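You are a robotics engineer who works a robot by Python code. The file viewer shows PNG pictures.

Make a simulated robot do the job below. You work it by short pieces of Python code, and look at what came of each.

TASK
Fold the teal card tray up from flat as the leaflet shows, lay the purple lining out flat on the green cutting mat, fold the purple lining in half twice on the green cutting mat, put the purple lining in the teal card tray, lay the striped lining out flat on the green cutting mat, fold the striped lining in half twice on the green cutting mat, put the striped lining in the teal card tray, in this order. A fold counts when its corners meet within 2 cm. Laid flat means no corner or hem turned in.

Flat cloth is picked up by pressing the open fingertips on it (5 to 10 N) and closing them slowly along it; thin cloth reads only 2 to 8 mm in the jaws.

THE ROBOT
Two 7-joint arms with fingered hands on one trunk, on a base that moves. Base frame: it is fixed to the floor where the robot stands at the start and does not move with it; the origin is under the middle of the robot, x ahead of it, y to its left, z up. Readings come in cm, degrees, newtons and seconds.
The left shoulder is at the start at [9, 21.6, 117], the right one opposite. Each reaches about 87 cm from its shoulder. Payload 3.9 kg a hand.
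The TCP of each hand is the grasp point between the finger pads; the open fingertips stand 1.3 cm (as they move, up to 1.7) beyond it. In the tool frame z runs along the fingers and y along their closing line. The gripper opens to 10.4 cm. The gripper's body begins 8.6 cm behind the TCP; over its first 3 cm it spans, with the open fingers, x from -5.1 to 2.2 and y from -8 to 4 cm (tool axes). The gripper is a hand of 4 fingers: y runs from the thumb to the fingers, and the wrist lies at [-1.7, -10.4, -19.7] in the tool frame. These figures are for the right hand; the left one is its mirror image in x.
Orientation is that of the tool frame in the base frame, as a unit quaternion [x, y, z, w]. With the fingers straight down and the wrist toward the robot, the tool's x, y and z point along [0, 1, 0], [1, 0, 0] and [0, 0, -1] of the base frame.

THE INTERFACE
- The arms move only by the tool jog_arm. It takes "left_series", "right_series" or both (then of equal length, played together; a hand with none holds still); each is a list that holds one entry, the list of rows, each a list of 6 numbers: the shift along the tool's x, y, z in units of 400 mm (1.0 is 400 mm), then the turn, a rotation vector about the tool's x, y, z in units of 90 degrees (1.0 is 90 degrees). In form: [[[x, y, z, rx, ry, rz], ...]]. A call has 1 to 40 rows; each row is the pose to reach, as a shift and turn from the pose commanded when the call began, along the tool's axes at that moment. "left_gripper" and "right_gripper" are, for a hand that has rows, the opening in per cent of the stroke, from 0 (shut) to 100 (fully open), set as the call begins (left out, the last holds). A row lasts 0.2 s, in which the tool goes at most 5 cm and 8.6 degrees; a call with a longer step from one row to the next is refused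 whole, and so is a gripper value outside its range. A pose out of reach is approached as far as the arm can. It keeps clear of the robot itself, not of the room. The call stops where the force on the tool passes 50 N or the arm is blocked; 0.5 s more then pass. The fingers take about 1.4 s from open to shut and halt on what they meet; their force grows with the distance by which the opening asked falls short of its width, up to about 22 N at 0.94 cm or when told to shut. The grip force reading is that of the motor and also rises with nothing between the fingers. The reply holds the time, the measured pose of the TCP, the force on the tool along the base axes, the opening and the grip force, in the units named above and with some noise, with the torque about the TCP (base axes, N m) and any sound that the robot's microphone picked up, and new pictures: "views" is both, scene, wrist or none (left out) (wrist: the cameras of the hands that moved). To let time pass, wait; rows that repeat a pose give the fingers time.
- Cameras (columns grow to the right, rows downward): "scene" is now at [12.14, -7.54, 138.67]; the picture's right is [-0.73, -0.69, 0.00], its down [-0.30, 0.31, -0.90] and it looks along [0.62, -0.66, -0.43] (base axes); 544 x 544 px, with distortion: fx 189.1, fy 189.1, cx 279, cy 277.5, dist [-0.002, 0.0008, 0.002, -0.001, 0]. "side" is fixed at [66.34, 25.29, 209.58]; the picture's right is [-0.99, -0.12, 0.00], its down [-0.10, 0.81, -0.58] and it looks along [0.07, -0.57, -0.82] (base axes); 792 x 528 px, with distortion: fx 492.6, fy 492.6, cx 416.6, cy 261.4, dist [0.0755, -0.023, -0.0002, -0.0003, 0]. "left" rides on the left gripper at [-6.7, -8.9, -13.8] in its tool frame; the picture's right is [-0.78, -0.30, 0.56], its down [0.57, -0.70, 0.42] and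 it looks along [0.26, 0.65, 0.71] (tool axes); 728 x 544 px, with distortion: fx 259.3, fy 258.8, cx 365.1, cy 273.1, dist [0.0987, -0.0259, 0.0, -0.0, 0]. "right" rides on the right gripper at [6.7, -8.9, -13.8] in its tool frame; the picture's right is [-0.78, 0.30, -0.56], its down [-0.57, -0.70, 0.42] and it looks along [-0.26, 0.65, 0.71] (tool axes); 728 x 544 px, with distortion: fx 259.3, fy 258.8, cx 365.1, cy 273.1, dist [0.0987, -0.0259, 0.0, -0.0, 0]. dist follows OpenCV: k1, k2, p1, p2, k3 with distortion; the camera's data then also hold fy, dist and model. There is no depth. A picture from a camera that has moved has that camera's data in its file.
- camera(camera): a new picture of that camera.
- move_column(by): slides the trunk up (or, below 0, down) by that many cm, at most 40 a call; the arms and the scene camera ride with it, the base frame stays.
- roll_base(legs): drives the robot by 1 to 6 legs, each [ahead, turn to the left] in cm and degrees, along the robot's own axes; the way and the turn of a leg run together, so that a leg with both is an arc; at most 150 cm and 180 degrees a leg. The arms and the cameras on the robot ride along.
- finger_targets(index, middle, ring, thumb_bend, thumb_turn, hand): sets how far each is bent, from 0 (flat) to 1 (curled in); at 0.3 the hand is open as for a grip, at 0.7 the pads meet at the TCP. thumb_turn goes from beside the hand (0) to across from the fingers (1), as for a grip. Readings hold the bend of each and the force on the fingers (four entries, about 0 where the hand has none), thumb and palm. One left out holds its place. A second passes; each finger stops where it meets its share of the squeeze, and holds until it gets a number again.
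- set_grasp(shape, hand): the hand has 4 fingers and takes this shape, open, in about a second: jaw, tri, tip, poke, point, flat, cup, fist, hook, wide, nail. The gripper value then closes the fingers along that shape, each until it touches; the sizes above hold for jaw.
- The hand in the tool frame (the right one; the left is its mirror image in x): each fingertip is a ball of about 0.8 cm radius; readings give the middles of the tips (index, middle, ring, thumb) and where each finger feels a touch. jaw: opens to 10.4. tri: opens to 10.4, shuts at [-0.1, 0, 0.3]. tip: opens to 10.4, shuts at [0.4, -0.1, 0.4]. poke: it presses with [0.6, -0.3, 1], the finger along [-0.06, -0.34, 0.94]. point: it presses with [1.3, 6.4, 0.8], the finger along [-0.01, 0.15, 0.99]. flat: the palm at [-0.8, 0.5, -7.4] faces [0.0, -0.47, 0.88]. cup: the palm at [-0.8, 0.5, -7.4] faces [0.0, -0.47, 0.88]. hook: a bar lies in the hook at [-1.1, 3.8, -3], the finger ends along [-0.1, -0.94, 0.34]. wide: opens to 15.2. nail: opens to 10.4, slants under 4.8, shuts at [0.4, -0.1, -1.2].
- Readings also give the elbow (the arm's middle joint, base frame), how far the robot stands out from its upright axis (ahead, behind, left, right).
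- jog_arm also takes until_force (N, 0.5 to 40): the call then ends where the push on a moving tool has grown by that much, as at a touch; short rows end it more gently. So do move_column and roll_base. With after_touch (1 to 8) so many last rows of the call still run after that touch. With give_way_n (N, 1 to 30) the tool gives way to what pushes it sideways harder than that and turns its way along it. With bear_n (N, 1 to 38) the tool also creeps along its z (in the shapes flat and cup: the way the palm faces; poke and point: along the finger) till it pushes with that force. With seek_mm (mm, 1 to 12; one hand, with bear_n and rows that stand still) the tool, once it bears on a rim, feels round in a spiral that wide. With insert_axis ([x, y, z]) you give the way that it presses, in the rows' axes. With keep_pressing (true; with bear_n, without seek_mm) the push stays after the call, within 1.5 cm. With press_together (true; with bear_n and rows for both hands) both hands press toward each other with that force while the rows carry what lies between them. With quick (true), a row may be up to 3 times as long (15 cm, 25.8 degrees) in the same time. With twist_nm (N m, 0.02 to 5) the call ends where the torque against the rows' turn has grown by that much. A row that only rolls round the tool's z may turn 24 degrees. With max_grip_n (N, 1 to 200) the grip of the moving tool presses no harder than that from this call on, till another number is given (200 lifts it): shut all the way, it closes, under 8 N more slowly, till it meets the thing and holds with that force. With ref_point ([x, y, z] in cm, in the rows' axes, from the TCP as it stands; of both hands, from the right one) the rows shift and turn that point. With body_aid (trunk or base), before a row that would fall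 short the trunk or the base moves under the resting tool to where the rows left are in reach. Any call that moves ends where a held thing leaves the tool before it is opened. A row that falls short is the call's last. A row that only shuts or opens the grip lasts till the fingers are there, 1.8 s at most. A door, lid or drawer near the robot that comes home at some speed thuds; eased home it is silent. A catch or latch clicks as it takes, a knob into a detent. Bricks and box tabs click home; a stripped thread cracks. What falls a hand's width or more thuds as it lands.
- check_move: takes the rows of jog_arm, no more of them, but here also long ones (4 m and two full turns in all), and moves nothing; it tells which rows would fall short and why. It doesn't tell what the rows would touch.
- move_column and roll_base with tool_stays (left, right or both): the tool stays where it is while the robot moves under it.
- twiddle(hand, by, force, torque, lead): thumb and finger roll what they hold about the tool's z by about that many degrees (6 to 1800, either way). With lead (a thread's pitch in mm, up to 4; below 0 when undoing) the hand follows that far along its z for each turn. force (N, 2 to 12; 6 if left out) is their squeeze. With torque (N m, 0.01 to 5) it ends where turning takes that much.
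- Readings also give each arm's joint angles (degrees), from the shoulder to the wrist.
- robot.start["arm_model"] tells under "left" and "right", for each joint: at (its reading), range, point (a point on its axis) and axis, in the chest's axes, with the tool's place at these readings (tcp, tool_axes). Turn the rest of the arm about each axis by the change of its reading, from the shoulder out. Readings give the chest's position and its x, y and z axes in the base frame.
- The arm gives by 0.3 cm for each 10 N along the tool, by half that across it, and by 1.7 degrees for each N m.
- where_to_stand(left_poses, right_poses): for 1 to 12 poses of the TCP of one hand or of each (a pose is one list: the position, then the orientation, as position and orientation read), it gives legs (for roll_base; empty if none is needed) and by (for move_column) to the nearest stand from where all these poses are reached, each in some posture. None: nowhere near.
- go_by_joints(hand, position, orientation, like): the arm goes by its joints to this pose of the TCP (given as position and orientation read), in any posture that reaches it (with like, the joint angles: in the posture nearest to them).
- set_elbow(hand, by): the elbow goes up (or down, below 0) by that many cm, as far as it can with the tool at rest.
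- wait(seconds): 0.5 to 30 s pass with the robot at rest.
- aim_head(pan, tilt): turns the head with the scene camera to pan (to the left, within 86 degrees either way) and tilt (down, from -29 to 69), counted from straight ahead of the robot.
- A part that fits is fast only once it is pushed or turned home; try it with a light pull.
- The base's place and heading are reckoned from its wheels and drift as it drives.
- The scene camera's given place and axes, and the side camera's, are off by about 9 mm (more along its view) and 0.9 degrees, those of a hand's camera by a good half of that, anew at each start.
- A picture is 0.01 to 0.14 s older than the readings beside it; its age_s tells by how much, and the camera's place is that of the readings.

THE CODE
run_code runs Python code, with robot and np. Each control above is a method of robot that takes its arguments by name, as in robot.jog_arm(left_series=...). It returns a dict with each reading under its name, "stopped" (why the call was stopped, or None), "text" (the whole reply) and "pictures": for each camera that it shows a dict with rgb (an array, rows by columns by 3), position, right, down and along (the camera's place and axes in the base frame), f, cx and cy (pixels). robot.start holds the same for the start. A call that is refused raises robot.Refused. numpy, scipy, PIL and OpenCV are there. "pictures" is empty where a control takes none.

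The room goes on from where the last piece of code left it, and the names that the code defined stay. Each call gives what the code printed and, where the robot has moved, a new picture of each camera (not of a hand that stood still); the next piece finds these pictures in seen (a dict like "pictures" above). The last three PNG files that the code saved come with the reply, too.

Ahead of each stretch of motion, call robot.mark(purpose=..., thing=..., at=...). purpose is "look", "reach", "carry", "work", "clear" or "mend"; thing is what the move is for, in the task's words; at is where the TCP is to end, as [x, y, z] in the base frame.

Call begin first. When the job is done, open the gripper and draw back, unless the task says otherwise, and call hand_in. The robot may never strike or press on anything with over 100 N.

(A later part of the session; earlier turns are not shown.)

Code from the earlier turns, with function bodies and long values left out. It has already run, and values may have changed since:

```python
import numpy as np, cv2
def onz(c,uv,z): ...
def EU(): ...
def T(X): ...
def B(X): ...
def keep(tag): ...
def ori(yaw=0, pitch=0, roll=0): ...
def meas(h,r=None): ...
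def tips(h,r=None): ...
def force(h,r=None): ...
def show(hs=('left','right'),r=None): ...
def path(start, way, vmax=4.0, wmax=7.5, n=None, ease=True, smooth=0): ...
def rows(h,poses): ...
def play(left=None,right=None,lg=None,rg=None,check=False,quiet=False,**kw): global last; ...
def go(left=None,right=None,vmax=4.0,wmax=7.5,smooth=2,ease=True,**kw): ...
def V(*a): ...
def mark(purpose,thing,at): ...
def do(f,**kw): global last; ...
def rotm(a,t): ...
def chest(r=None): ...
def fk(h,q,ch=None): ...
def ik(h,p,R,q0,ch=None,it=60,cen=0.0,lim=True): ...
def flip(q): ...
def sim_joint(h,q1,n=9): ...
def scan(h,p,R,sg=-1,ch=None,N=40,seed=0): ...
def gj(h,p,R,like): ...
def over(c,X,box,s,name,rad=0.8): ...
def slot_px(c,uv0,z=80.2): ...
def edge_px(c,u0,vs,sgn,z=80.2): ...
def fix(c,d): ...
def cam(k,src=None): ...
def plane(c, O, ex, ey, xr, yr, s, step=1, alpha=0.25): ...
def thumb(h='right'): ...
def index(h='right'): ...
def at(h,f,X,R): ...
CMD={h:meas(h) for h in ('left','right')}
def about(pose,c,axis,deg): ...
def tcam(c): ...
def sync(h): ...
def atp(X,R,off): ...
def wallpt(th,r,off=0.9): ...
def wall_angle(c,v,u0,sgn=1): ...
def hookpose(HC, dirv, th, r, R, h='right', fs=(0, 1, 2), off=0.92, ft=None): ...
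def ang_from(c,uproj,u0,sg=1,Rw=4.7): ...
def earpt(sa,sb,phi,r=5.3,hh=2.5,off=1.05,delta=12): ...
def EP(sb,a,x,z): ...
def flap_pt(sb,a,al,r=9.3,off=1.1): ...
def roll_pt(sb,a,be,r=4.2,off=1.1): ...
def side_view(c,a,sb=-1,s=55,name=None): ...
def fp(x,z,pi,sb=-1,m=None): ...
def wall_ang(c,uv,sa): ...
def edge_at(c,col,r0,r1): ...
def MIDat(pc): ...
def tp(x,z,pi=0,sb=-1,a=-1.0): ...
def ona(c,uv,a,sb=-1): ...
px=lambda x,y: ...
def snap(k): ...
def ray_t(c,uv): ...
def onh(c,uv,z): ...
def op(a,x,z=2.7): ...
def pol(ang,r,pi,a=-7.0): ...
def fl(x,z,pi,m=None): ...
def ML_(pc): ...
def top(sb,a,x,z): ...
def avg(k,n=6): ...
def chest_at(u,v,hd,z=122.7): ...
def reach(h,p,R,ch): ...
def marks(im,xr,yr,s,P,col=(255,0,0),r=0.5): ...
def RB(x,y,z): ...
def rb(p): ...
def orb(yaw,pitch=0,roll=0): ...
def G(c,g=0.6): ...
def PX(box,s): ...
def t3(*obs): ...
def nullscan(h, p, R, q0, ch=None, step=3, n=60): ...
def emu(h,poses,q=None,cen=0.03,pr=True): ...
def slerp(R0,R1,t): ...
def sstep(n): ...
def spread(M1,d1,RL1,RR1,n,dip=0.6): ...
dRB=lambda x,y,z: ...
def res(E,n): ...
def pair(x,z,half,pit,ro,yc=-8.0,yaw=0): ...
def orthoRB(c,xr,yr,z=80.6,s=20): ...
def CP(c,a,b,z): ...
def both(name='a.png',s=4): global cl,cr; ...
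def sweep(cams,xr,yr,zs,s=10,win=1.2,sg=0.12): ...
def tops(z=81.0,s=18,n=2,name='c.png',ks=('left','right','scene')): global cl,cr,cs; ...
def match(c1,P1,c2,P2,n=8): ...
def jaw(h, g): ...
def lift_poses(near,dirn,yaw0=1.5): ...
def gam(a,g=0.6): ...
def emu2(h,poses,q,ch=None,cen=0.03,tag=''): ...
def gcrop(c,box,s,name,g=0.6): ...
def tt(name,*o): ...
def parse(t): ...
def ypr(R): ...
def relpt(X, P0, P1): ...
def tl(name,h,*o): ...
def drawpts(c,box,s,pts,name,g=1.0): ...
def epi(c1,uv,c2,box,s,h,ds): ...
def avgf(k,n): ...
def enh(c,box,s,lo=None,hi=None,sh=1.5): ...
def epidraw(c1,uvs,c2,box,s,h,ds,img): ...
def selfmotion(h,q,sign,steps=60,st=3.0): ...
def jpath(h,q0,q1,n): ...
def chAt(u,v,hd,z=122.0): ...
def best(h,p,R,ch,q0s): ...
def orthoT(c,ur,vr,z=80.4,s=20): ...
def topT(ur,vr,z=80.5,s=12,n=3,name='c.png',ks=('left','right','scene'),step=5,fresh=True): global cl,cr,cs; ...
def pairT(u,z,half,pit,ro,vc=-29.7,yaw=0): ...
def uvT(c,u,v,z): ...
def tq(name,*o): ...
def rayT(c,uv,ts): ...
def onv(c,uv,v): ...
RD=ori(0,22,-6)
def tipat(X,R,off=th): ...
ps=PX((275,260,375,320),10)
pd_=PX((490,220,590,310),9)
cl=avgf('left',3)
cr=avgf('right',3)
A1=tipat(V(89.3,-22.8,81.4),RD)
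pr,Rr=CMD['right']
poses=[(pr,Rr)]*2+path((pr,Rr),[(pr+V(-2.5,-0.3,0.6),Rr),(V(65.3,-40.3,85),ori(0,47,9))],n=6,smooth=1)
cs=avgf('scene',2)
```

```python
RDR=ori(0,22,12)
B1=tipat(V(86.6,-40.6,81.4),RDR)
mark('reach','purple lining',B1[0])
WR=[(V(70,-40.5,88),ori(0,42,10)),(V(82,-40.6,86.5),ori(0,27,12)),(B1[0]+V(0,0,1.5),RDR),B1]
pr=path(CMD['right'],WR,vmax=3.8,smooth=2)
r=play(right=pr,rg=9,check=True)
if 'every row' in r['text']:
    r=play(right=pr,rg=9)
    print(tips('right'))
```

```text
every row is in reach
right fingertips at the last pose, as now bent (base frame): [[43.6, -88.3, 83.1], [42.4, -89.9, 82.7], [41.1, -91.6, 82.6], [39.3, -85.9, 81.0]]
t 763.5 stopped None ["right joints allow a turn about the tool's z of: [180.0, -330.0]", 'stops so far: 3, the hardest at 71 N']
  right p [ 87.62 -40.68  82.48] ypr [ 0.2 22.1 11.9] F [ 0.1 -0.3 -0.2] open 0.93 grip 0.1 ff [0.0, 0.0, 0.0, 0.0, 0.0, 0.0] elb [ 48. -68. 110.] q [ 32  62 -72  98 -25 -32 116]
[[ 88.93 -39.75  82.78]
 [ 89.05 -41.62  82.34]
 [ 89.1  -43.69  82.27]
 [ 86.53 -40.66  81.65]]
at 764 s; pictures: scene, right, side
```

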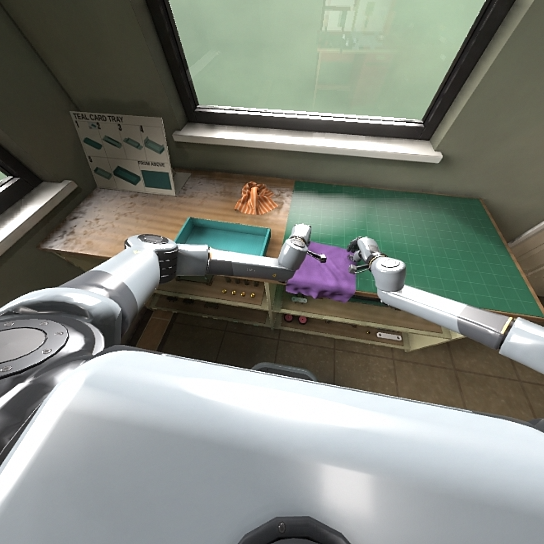

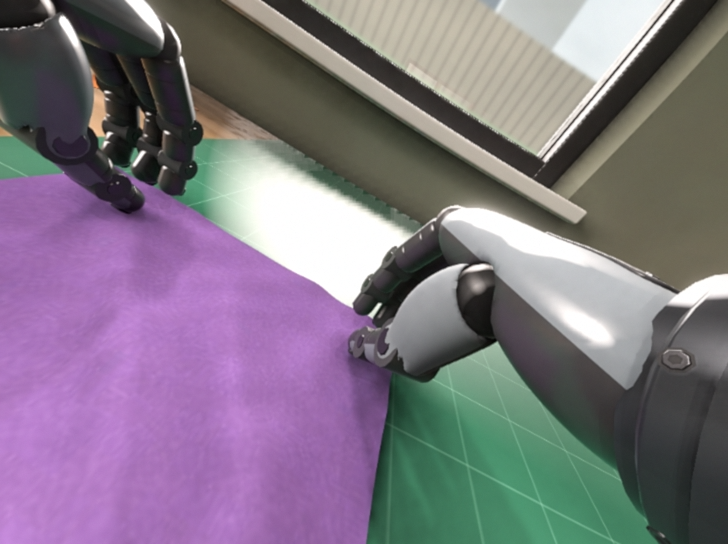

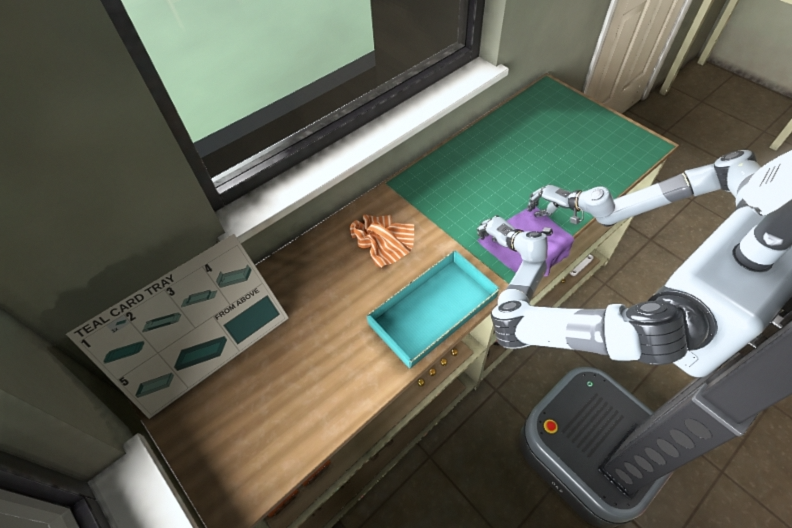

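```python
pl0,Rl0=CMD['left']; pr0,Rr0=CMD['right']
print(pl0,pr0)
pr1=pr0+V(0,0,-0.25)
L1=(pl0+V(3.2,0.2,0),Rl0); R1=(pr1+V(4.8,-0.3,0),Rr0)
mark('work','purple lining',R1[0])
PL=[(pl0,Rl0)]*4+path((pl0,Rl0),[L1],n=7)+[L1]
PR=[(pr1,Rr0)]*4+path((pr1,Rr0),[R1],n=7)+[R1]
r=play(left=PL,right=PR,bear_n=3)
print(tips('left')[3],tips('right')[3])
topT((60,105),(-55,-5),z=80.5,s=10,name='c.png')
```

```text
[ 90.63 -22.78  81.98] [ 87.72 -40.67  82.23]
t 766.4 stopped None ["left joints allow a turn about the tool's z of: [130.0, -110.0]", "right joints allow a turn about the tool's z of: [170.0, -330.0]", 'stops so far: 3, the hardest at 71 N']
  left p [ 93.77 -22.52  82.  ] ypr [ 0.5 22.  -5.8] F [-1.3  0.1  1.4] open 1.11 grip 0.0 ff [0.0, 0.1, 0.0, 0.0, 0.3, 0.0] elb [ 59.   9. 108.] q [ 53  31 -86  79  -8 -52 109]
  right p [ 92.53 -40.9   82.17] ypr [ 0.2 22.1 11.9] F [-0.6 -0.   1. ] open 0.81 grip 0.0 ff [0.0, 0.1, 0.0, 0.0, 0.0, 0.1] elb [ 50. -66. 110.] q [ 36  56 -72  88 -22 -27 114]
[ 92.69 -22.56  81.22] [ 91.44 -40.89  81.34]
at 767 s; pictures: scene, right, left, side, c.png
```

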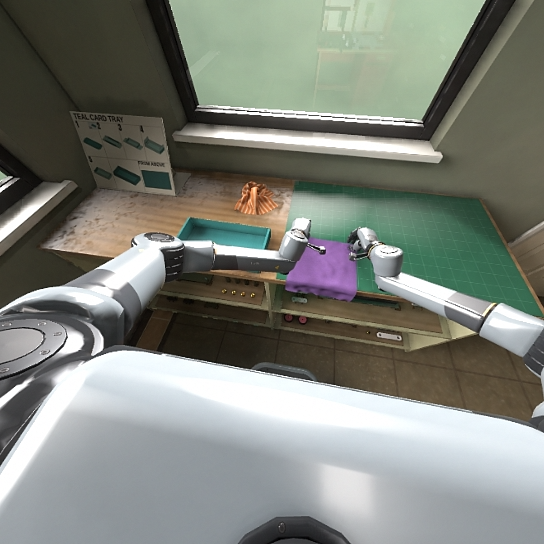

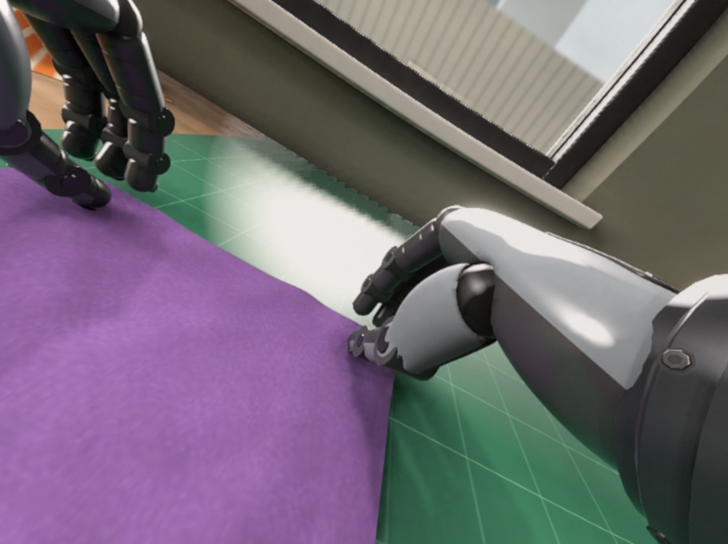

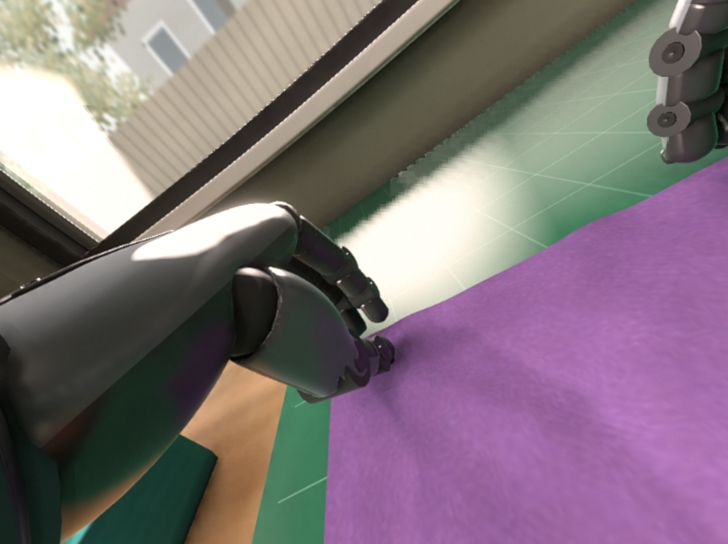

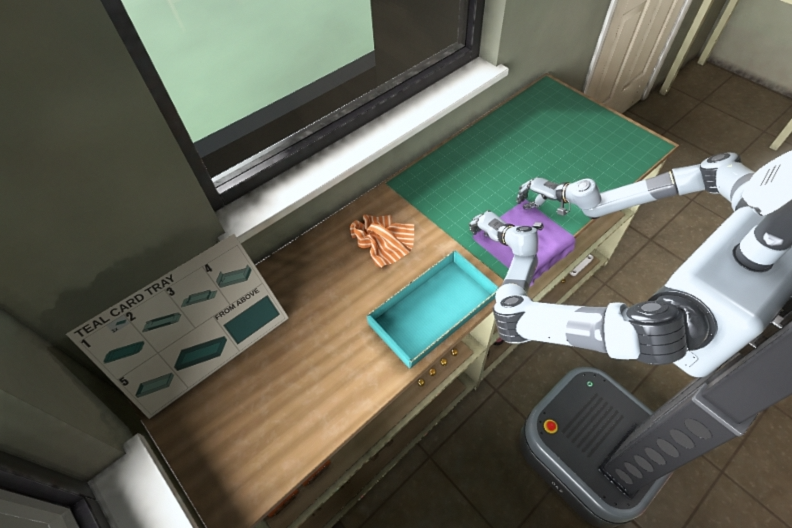

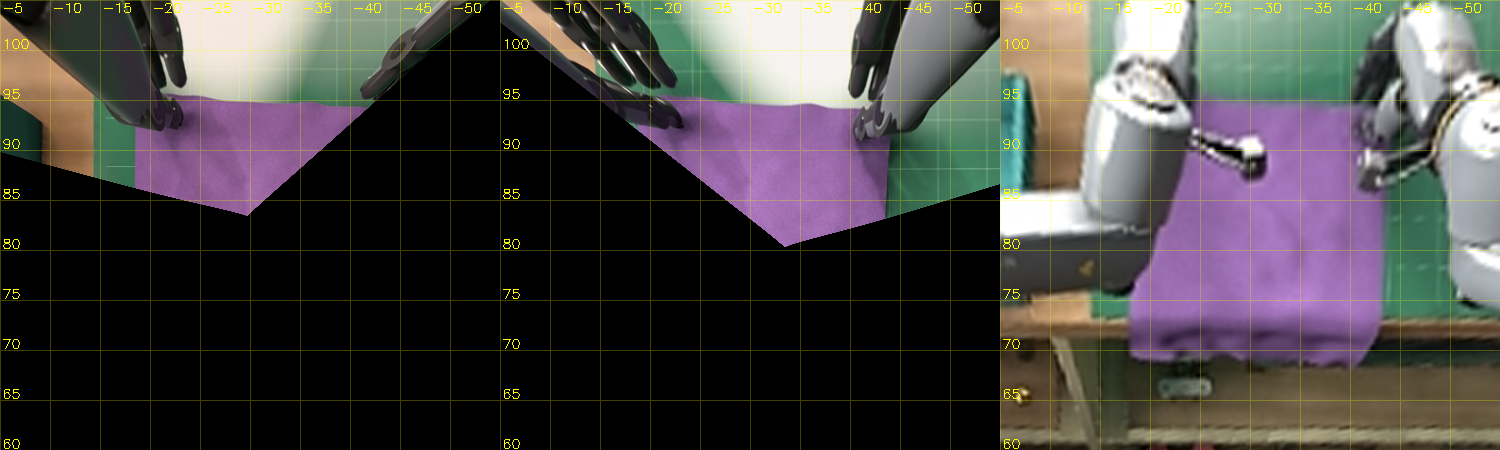

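```python
pl0,Rl0=CMD['left']; pr0,Rr0=CMD['right']
print(pl0,pr0)
L1=(pl0+V(1.3,0.1,0),Rl0); R1=(pr0+V(2.5,-0.1,0),Rr0)
mark('work','purple lining',R1[0])
PL=[(pl0,Rl0)]*3+path((pl0,Rl0),[L1],n=5)+[L1]
PR=[(pr0,Rr0)]*3+path((pr0,Rr0),[R1],n=5)+[R1]
r=play(left=PL,right=PR,bear_n=5)
print(tips('left')[3],tips('right')[3])
topT((60,105),(-55,-5),z=80.5,s=10,name='c.png')
cd=avgf('side',3); gcrop(cd,(490,220,590,310),9,'b.png',0.8)
gcrop(cs,(275,260,375,320),10,'a.png',0.8)
```

```text
[ 93.8  -22.53  81.95] [ 92.55 -40.9   82.14]
t 768.9 stopped None ["left joints allow a turn about the tool's z of: [120.0, -100.0]", "right joints allow a turn about the tool's z of: [160.0, -120.0]", 'stops so far: 3, the hardest at 71 N']
  left p [ 94.93 -22.41  82.21] ypr [ 0.4 22.  -5.6] F [-0.9  0.4  2.8] open 1.16 grip 0.1 ff [0.1, 0.1, 0.0, 0.1, 0.9, 0.0] elb [ 60.   8. 108.] q [ 54  30 -86  76  -8 -50 108]
  right p [ 94.97 -40.8   82.18] ypr [ 0.2 22.1 12.1] F [-1.5  0.1  4.7] open 0.73 grip 0.1 ff [0.0, 0.0, 0.1, 0.1, 0.0, 0.0] elb [ 52. -64. 109.] q [ 39  54 -72  82 -20 -25 112]
[ 93.74 -22.48  81.44] [ 93.81 -40.66  81.35]
at 769 s; pictures: scene, right, left, side, c.png, b.png, a.png
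```

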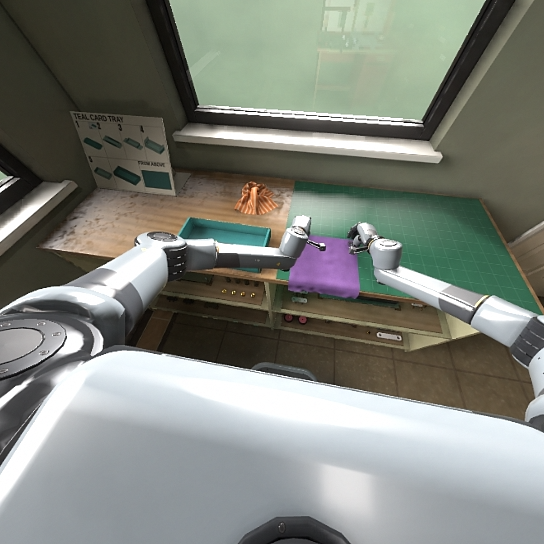

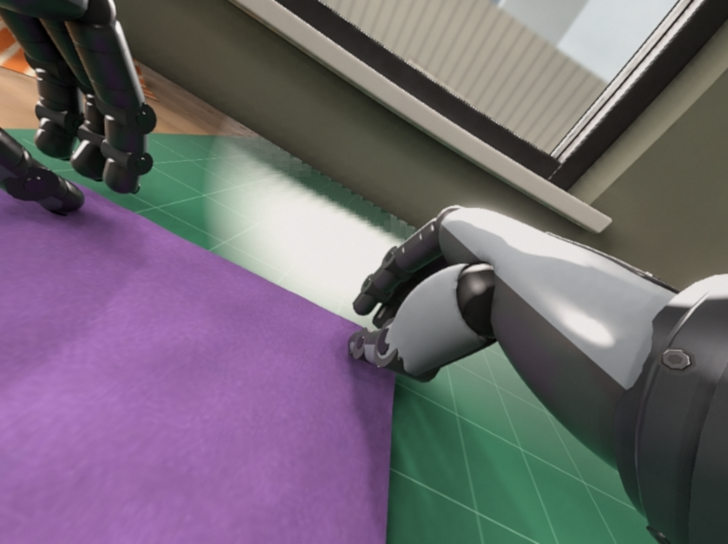

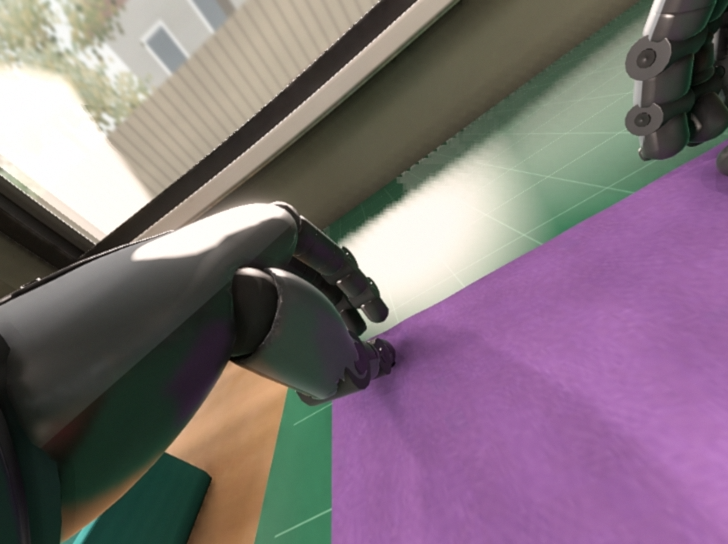

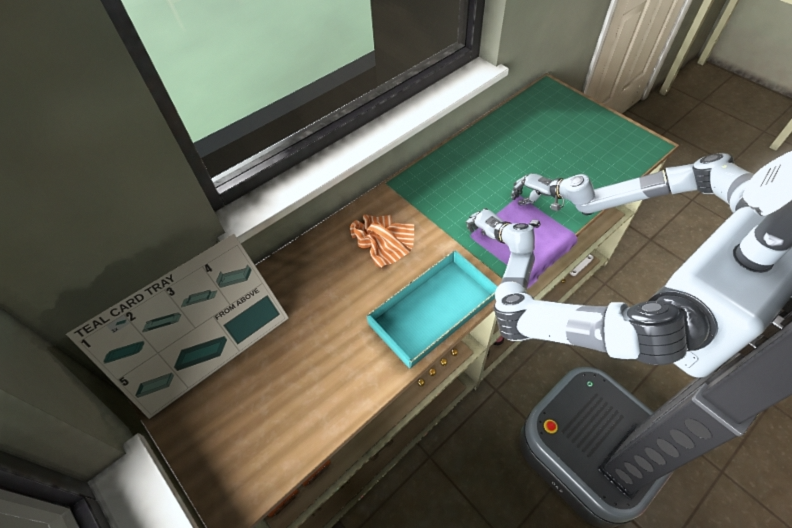

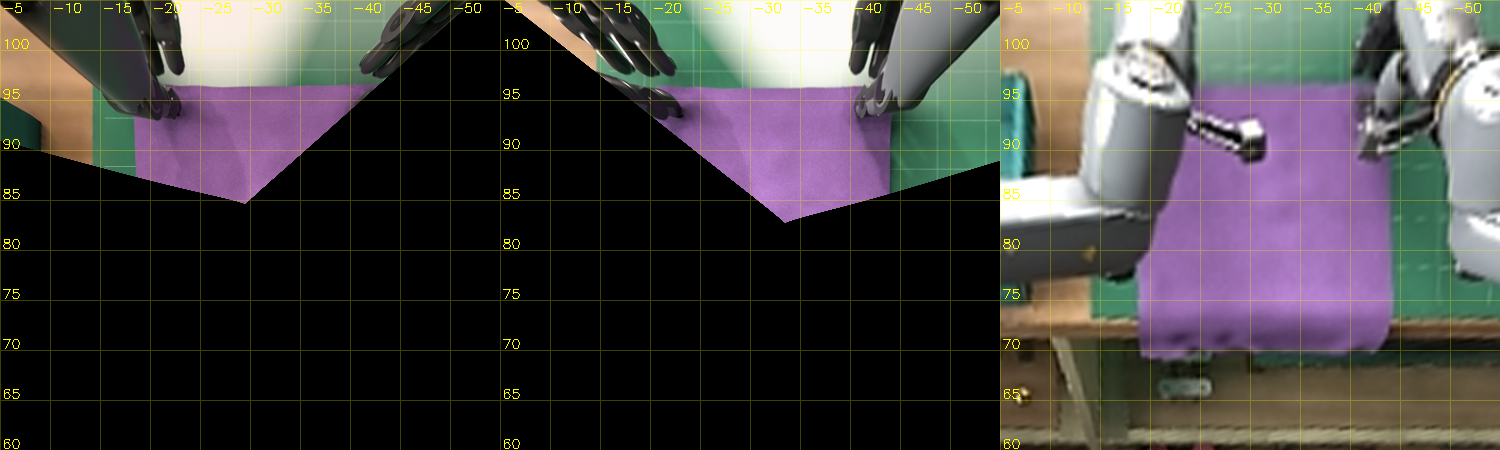

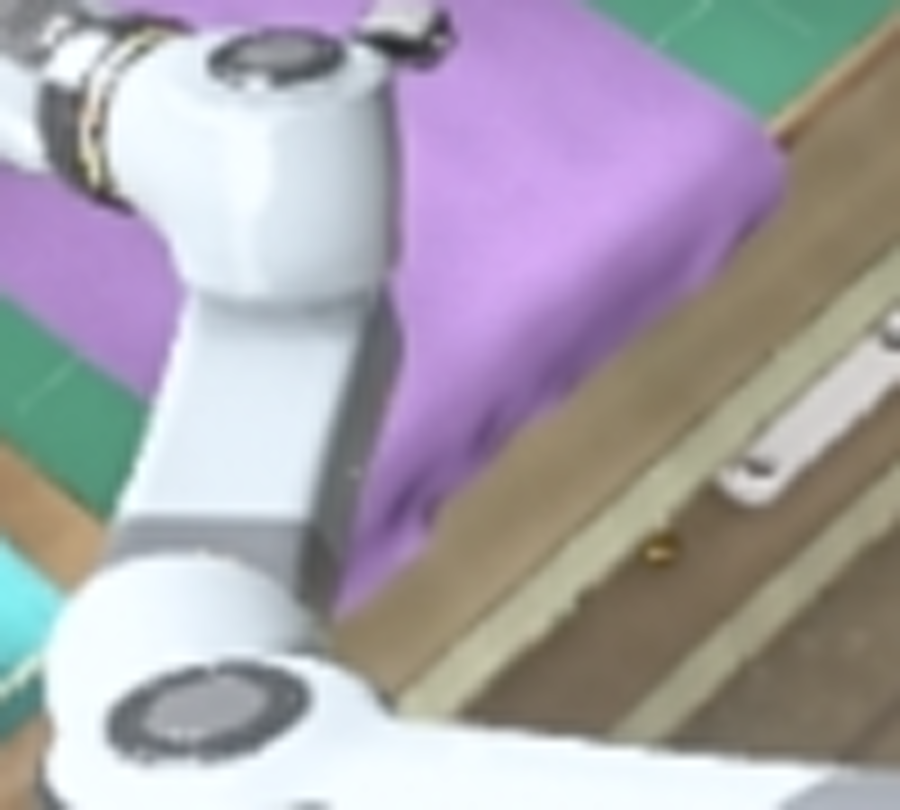

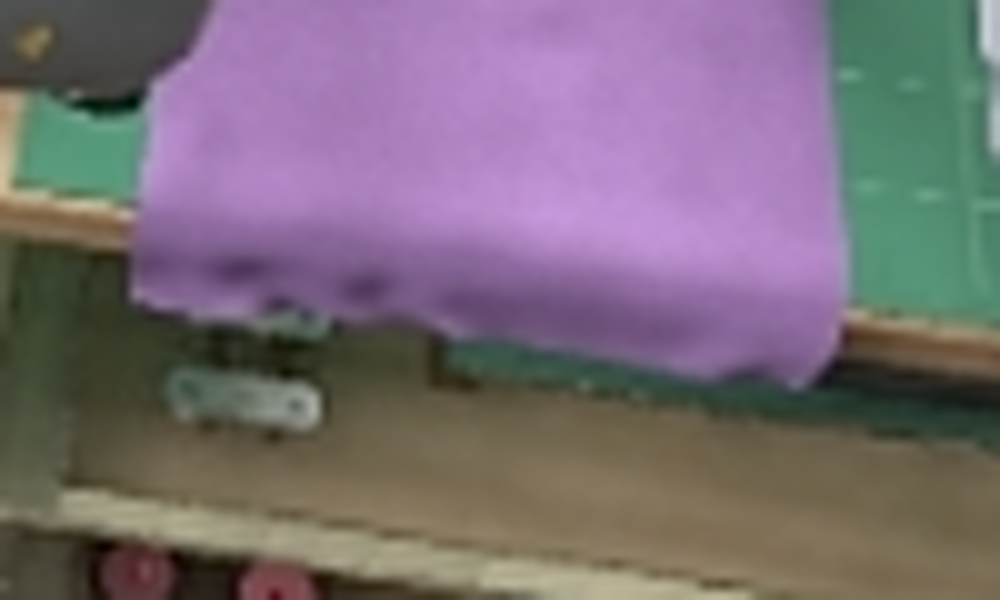

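```python
tq('NR',(cs,ps(800,388)),(cd,pd_(778,213)))
tq('edgeR',(cs,ps(845,270)),(cd,pd_(770,140)))
for nm,c,uv in (('NL',cs,ps(130,298)),('NR',cs,ps(800,388)),('mid',cs,ps(500,345))):
    print(nm,[np.round(T(onz(c,uv,z)),1).tolist() for z in (80,79,78,77,76)])
for uv in (pd_(778,213),pd_(600,370),pd_(340,615)):
    print([np.round(T(onz(cd,uv,z)),1).tolist() for z in (80,79,78,77,76)])
```

```text
NR [ 70.29 -42.64  80.68] [0.62 0.62]
edgeR [ 71.98 -42.36  84.81] [0.15 0.15]
NL [[69.7, -19.1, 80.0], [70.2, -19.0, 79.0], [70.7, -19.0, 78.0], [71.2, -19.0, 77.0], [71.7, -18.9, 76.0]]
NR [[70.0, -42.5, 80.0], [70.5, -42.9, 79.0], [71.0, -43.3, 78.0], [71.5, -43.6, 77.0], [72.0, -44.0, 76.0]]
mid [[70.0, -32.2, 80.0], [70.5, -32.4, 79.0], [71.0, -32.5, 78.0], [71.5, -32.7, 77.0], [72.0, -32.9, 76.0]]
[[71.0, -43.7, 80.0], [71.3, -44.5, 79.0], [71.6, -45.3, 78.0], [71.9, -46.1, 77.0], [72.2, -47.0, 76.0]]
[[71.1, -33.4, 80.0], [71.4, -34.1, 79.0], [71.6, -34.9, 78.0], [71.9, -35.6, 77.0], [72.2, -36.3, 76.0]]
[[70.7, -18.6, 80.0], [71.0, -19.3, 79.0], [71.3, -19.9, 78.0], [71.6, -20.5, 77.0], [71.8, -21.1, 76.0]]
at 769 s; pictures: none, as the robot has not moved
```

```python
pl0,Rl0=CMD['left']; pr0,Rr0=CMD['right']
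L1=(pl0+V(5.3,0.0,0),Rl0); R1=(pr0+V(5.3,0,0),Rr0)
mark('mend','purple lining',R1[0])
PL=[(pl0,Rl0)]*1+path((pl0,Rl0),[L1],n=8)+[L1]
PR=[(pr0,Rr0)]*1+path((pr0,Rr0),[R1],n=8)+[R1]
r=play(left=PL,right=PR,bear_n=5)
print(tips('left')[3],tips('right')[3])
topT((60,105),(-55,-5),z=80.5,s=10,name='c.png')
cd=avgf('side',3); gcrop(cd,(490,200,590,300),9,'b.png',0.8)
gcrop(cs,(275,250,375,310),10,'a.png',0.8)
```

```text
t 771.4 stopped None ["left joints allow a turn about the tool's z of: [80.0, -60.0]", "right joints allow a turn about the tool's z of: [120.0, -70.0]", 'stops so far: 3, the hardest at 71 N']
  left p [100.39 -22.5   82.11] ypr [ 0.4 22.1 -5.8] F [0.8 0.6 1.4] open 1.08 grip 0.0 ff [0.0, 0.0, 0.0, 0.0, 0.4, 0.1] elb [ 61.   4. 108.] q [ 56  23 -85  60  -5 -41 106]
  right p [100.29 -40.92  82.12] ypr [ 0.2 22.1 11.9] F [ 0.1 -0.9  0.9] open 0.93 grip 0.1 ff [0.0, 0.0, 0.0, 0.1, 0.0, 0.0] elb [ 55. -61. 108.] q [ 44  46 -72  68 -16 -18 109]
[ 99.4  -22.53  81.47] [ 99.19 -40.83  81.34]
at 771 s; pictures: scene, right, left, side, c.png, b.png, a.png
```

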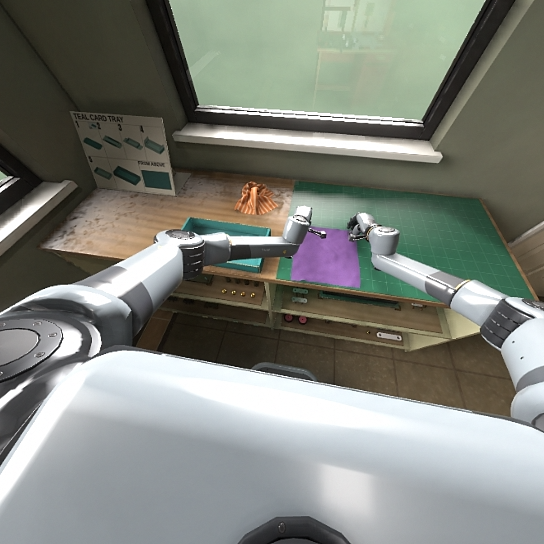

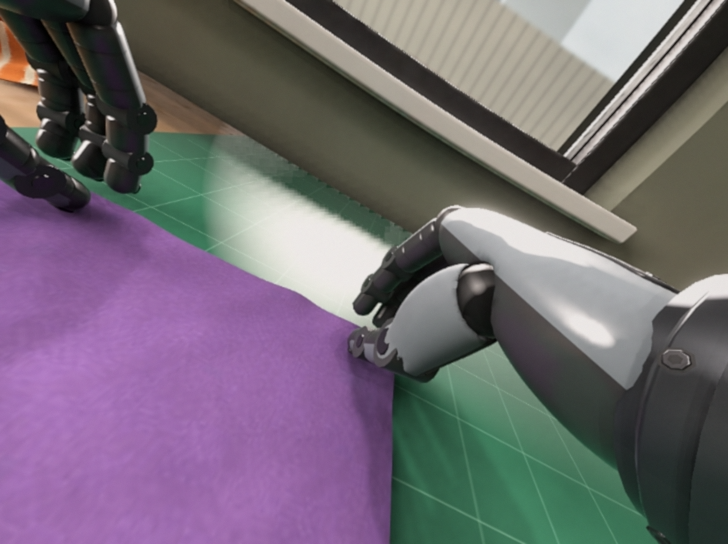

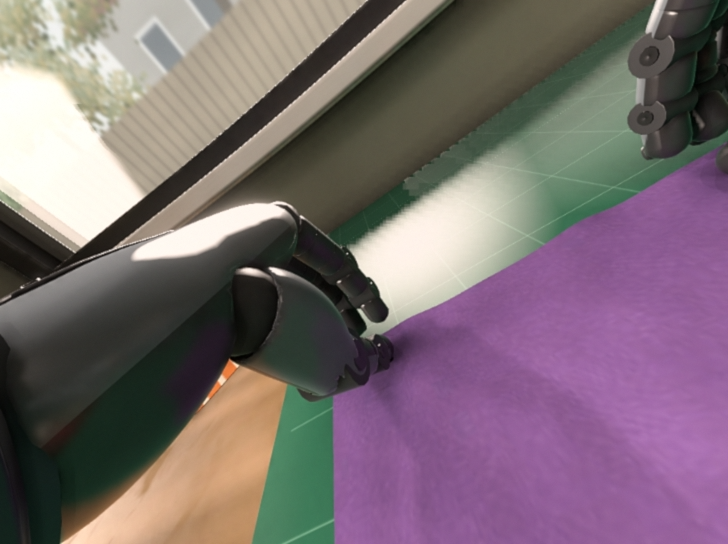

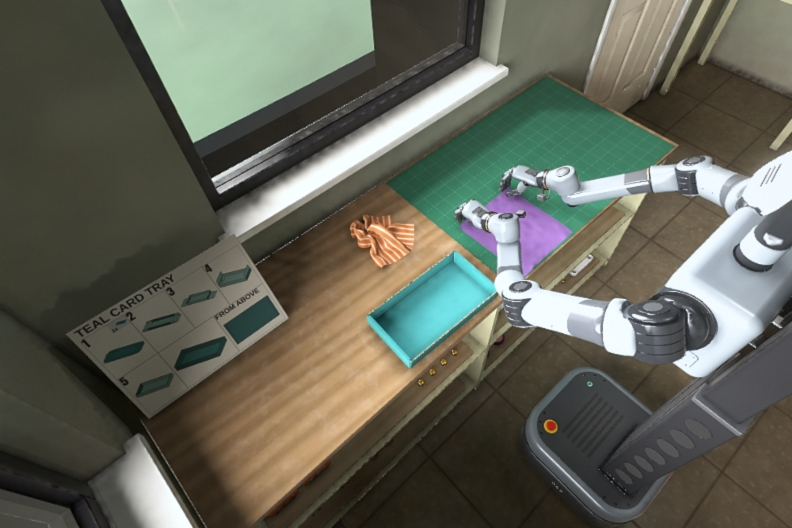

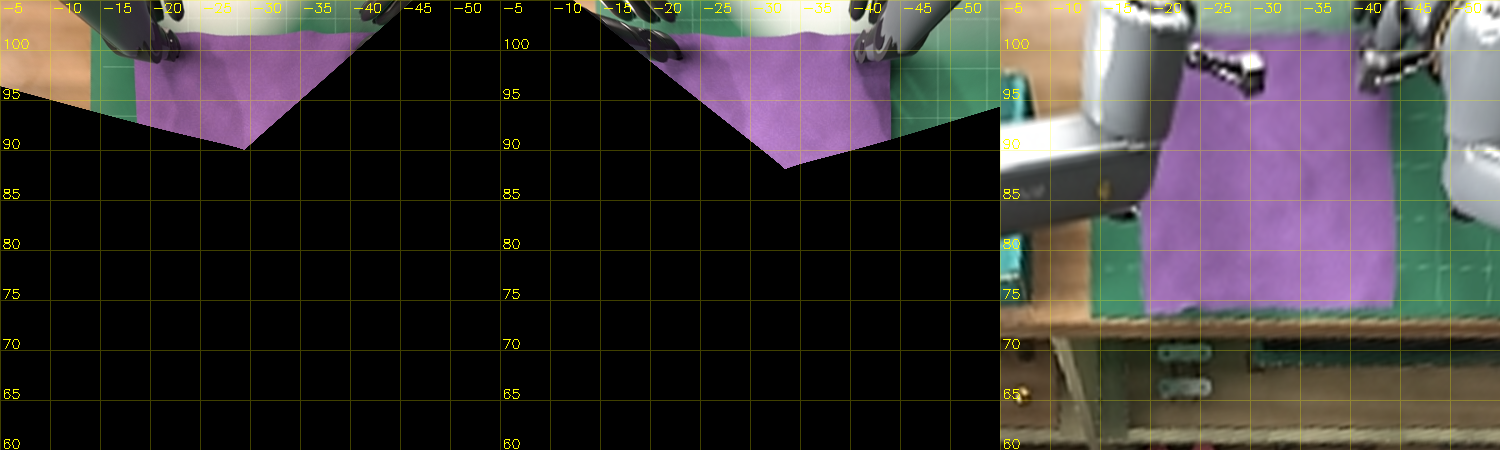

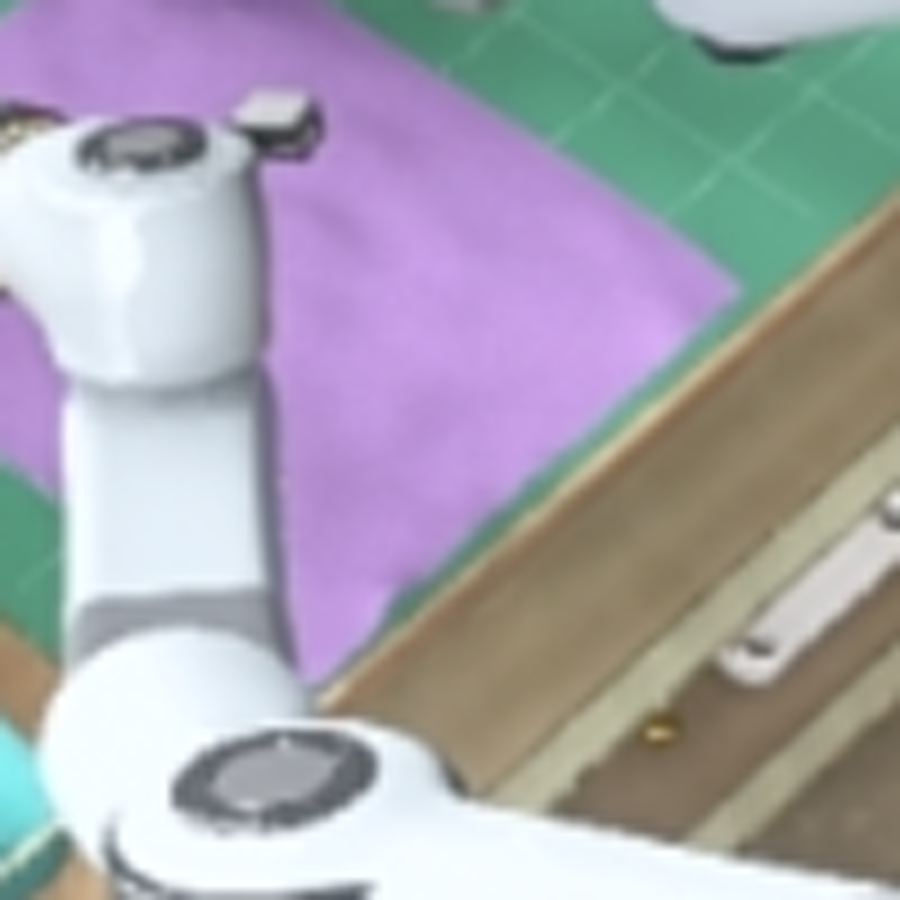

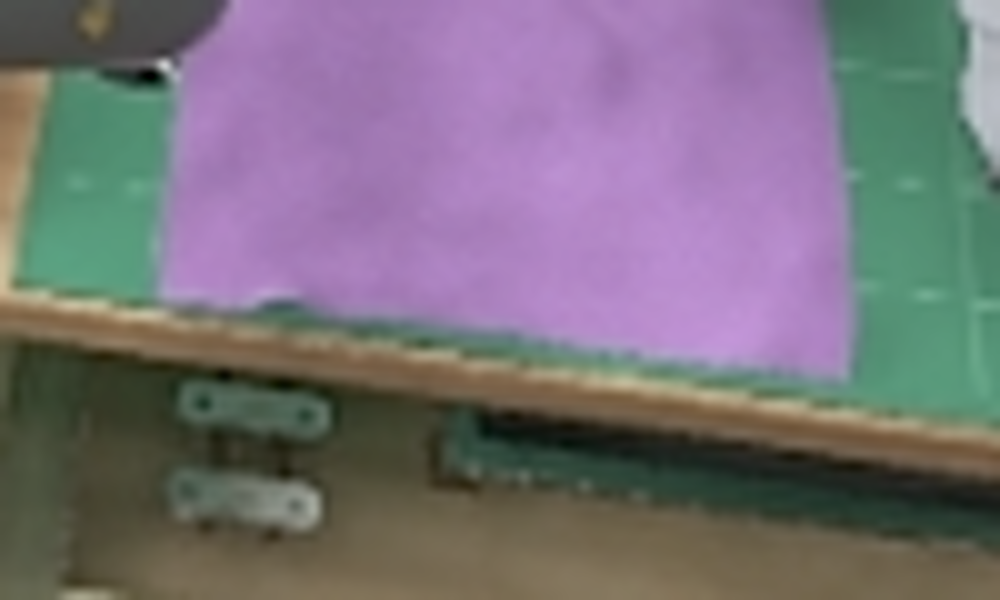

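```python
pl0,Rl0=CMD['left']; pr0,Rr0=CMD['right']
RL=ori(0,28,-9); RR=ori(0,28,9)
A1=tipat(V(80.0,-22.3,81.35),RL); B1=tipat(V(80.5,-41.3,81.3),RR)
mark('reach','purple lining',A1[0])
r=go(left=[(pl0+V(-0.3,0,2.0),Rl0),(V(91,-22.3,86),ori(0,25,-7)),(A1[0]+V(0.5,0,2),RL),A1],
     right=[(pr0+V(-0.3,0,2.0),Rr0),(V(91,-41.2,86),ori(0,25,10)),(B1[0]+V(0.5,0,2),RR),B1],vmax=3.5,smooth=1)
print(tips('left')[3],tips('right')[3])
topT((60,105),(-55,-5),z=80.5,s=10,name='c.png')
```

```text
t 773.5 stopped None ["left joints allow a turn about the tool's z of: [360.0, -120.0]", "right joints allow a turn about the tool's z of: [150.0, -30.0]", 'stops so far: 3, the hardest at 71 N']
  left p [ 81.16 -22.27  82.17] ypr [ 0.5 27.7 -9.3] F [-0.1  0.2  0.2] open 0.98 grip 0.0 ff [0.0, 0.1, 0.0, 0.0, 0.0, 0.0] elb [ 54.  14. 105.] q [ 41  40 -89 102 -28 -66 116]
  right p [ 81.44 -41.51  82.15] ypr [ 0.5 27.9  8.9] F [ 0.4  0.  -0.2] open 1.0 grip 0.0 ff [0.0, 0.0, 0.1, 0.1, 0.0, 0.0] elb [ 43. -70. 110.] q [ 20  66 -68 106 -42 -40 122]
[ 80.19 -22.35  81.31] [ 80.35 -41.44  81.25]
at 774 s; pictures: scene, right, left, side, c.png
```

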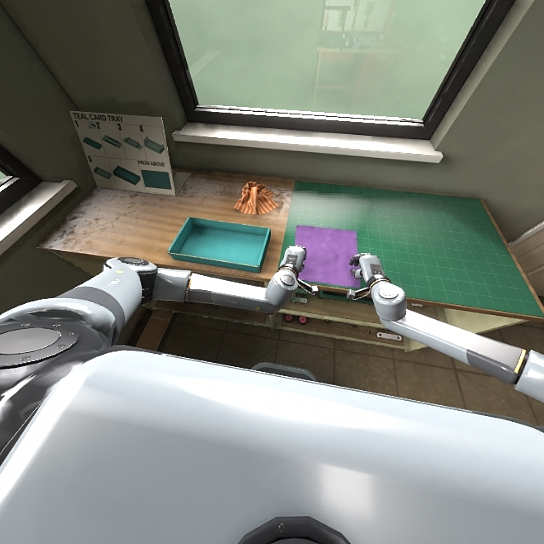

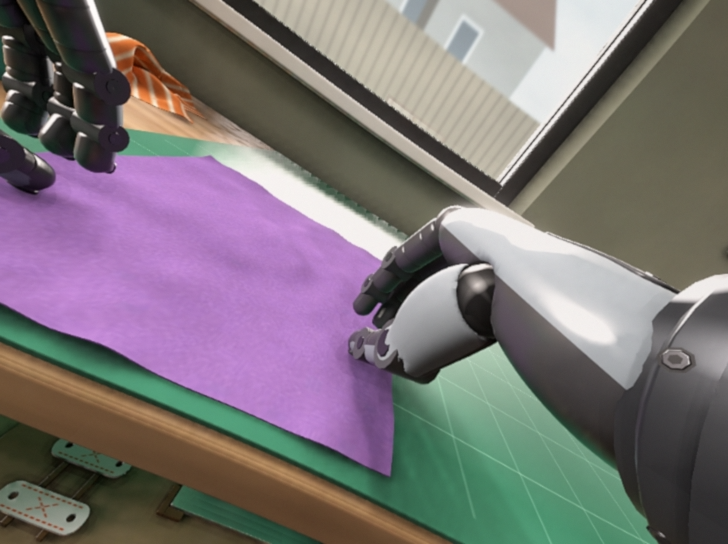

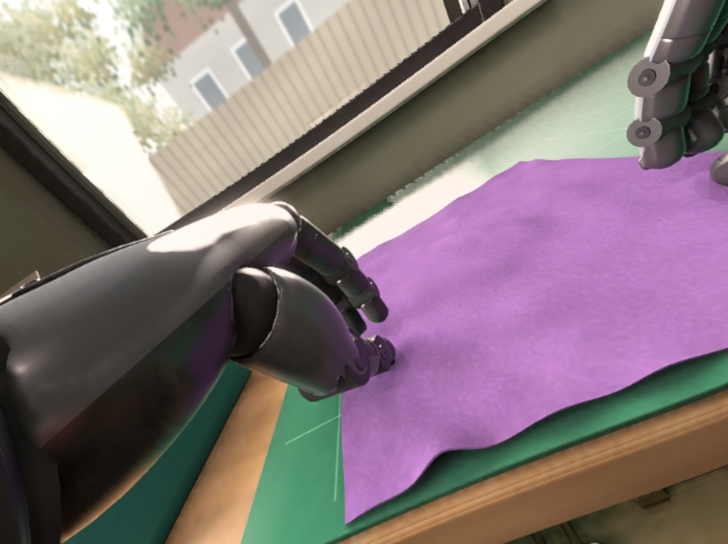

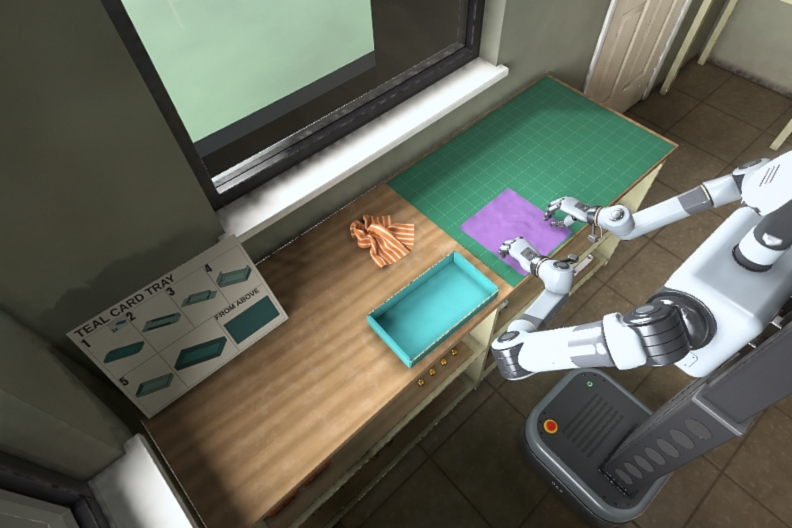

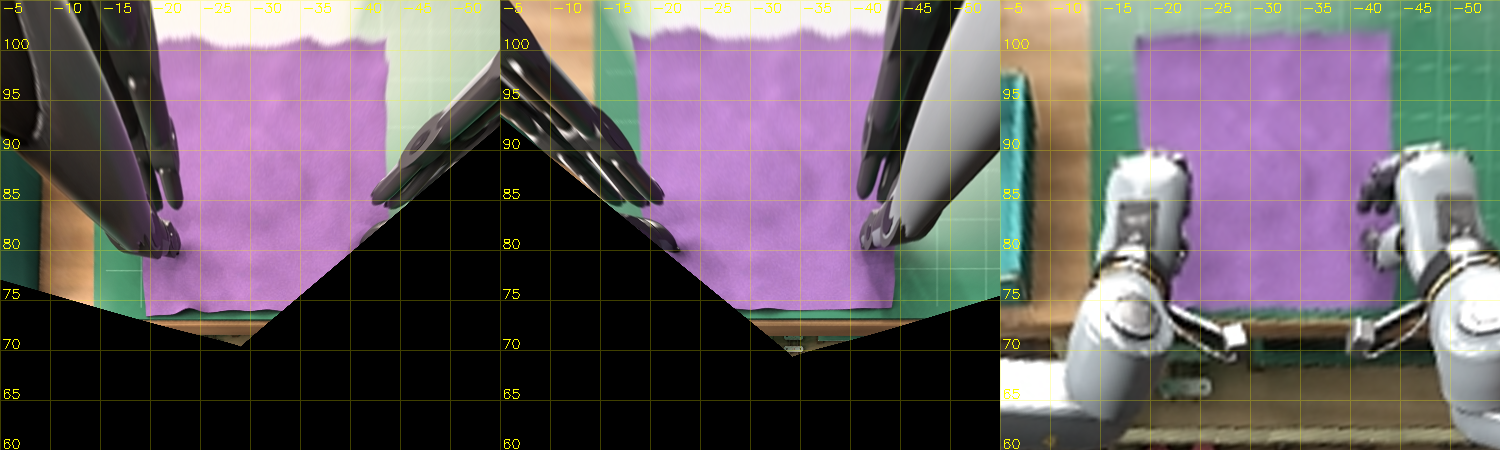

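```python
pl0,Rl0=CMD['left']; pr0,Rr0=CMD['right']
L1=(pl0+V(-4.2,0.2,0),Rl0); R1=(pr0+V(-5.0,0,0),Rr0)
mark('work','purple lining',R1[0])
PL=[(pl0,Rl0)]*3+path((pl0,Rl0),[L1],n=7)+[L1]
PR=[(pr0,Rr0)]*3+path((pr0,Rr0),[R1],n=7)+[R1]
r=play(left=PL,right=PR,bear_n=4)
print(tips('left')[3],tips('right')[3])
topT((60,105),(-55,-5),z=80.5,s=10,name='c.png')
```

```text
t 776.2 stopped None ["left joints allow a turn about the tool's z of: [350.0, -110.0]", "right joints allow a turn about the tool's z of: [150.0, -50.0]", 'stops so far: 3, the hardest at 71 N']
  left p [ 77.37 -22.24  81.8 ] ypr [ 0.6 28.4 -9.5] F [ 3.5  0.2 13.9] open 1.03 grip 0.1 ff [0.1, 0.0, 0.0, 0.0, 0.1, 0.0] elb [ 52.  15. 104.] q [ 37  40 -90 105 -33 -69 116]
  right p [ 77.16 -41.06  81.93] ypr [ 0.4 28.4  9.2] F [ 3.1  0.9 13.4] open 1.02 grip 0.1 ff [0.1, 0.0, 0.0, 0.0, 0.0, 0.0] elb [ 41. -70. 109.] q [ 14  68 -67 111 -48 -43 124]
[ 76.64 -22.37  81.22] [ 76.32 -40.99  81.32]
at 776 s; pictures: scene, right, left, side, c.png
```

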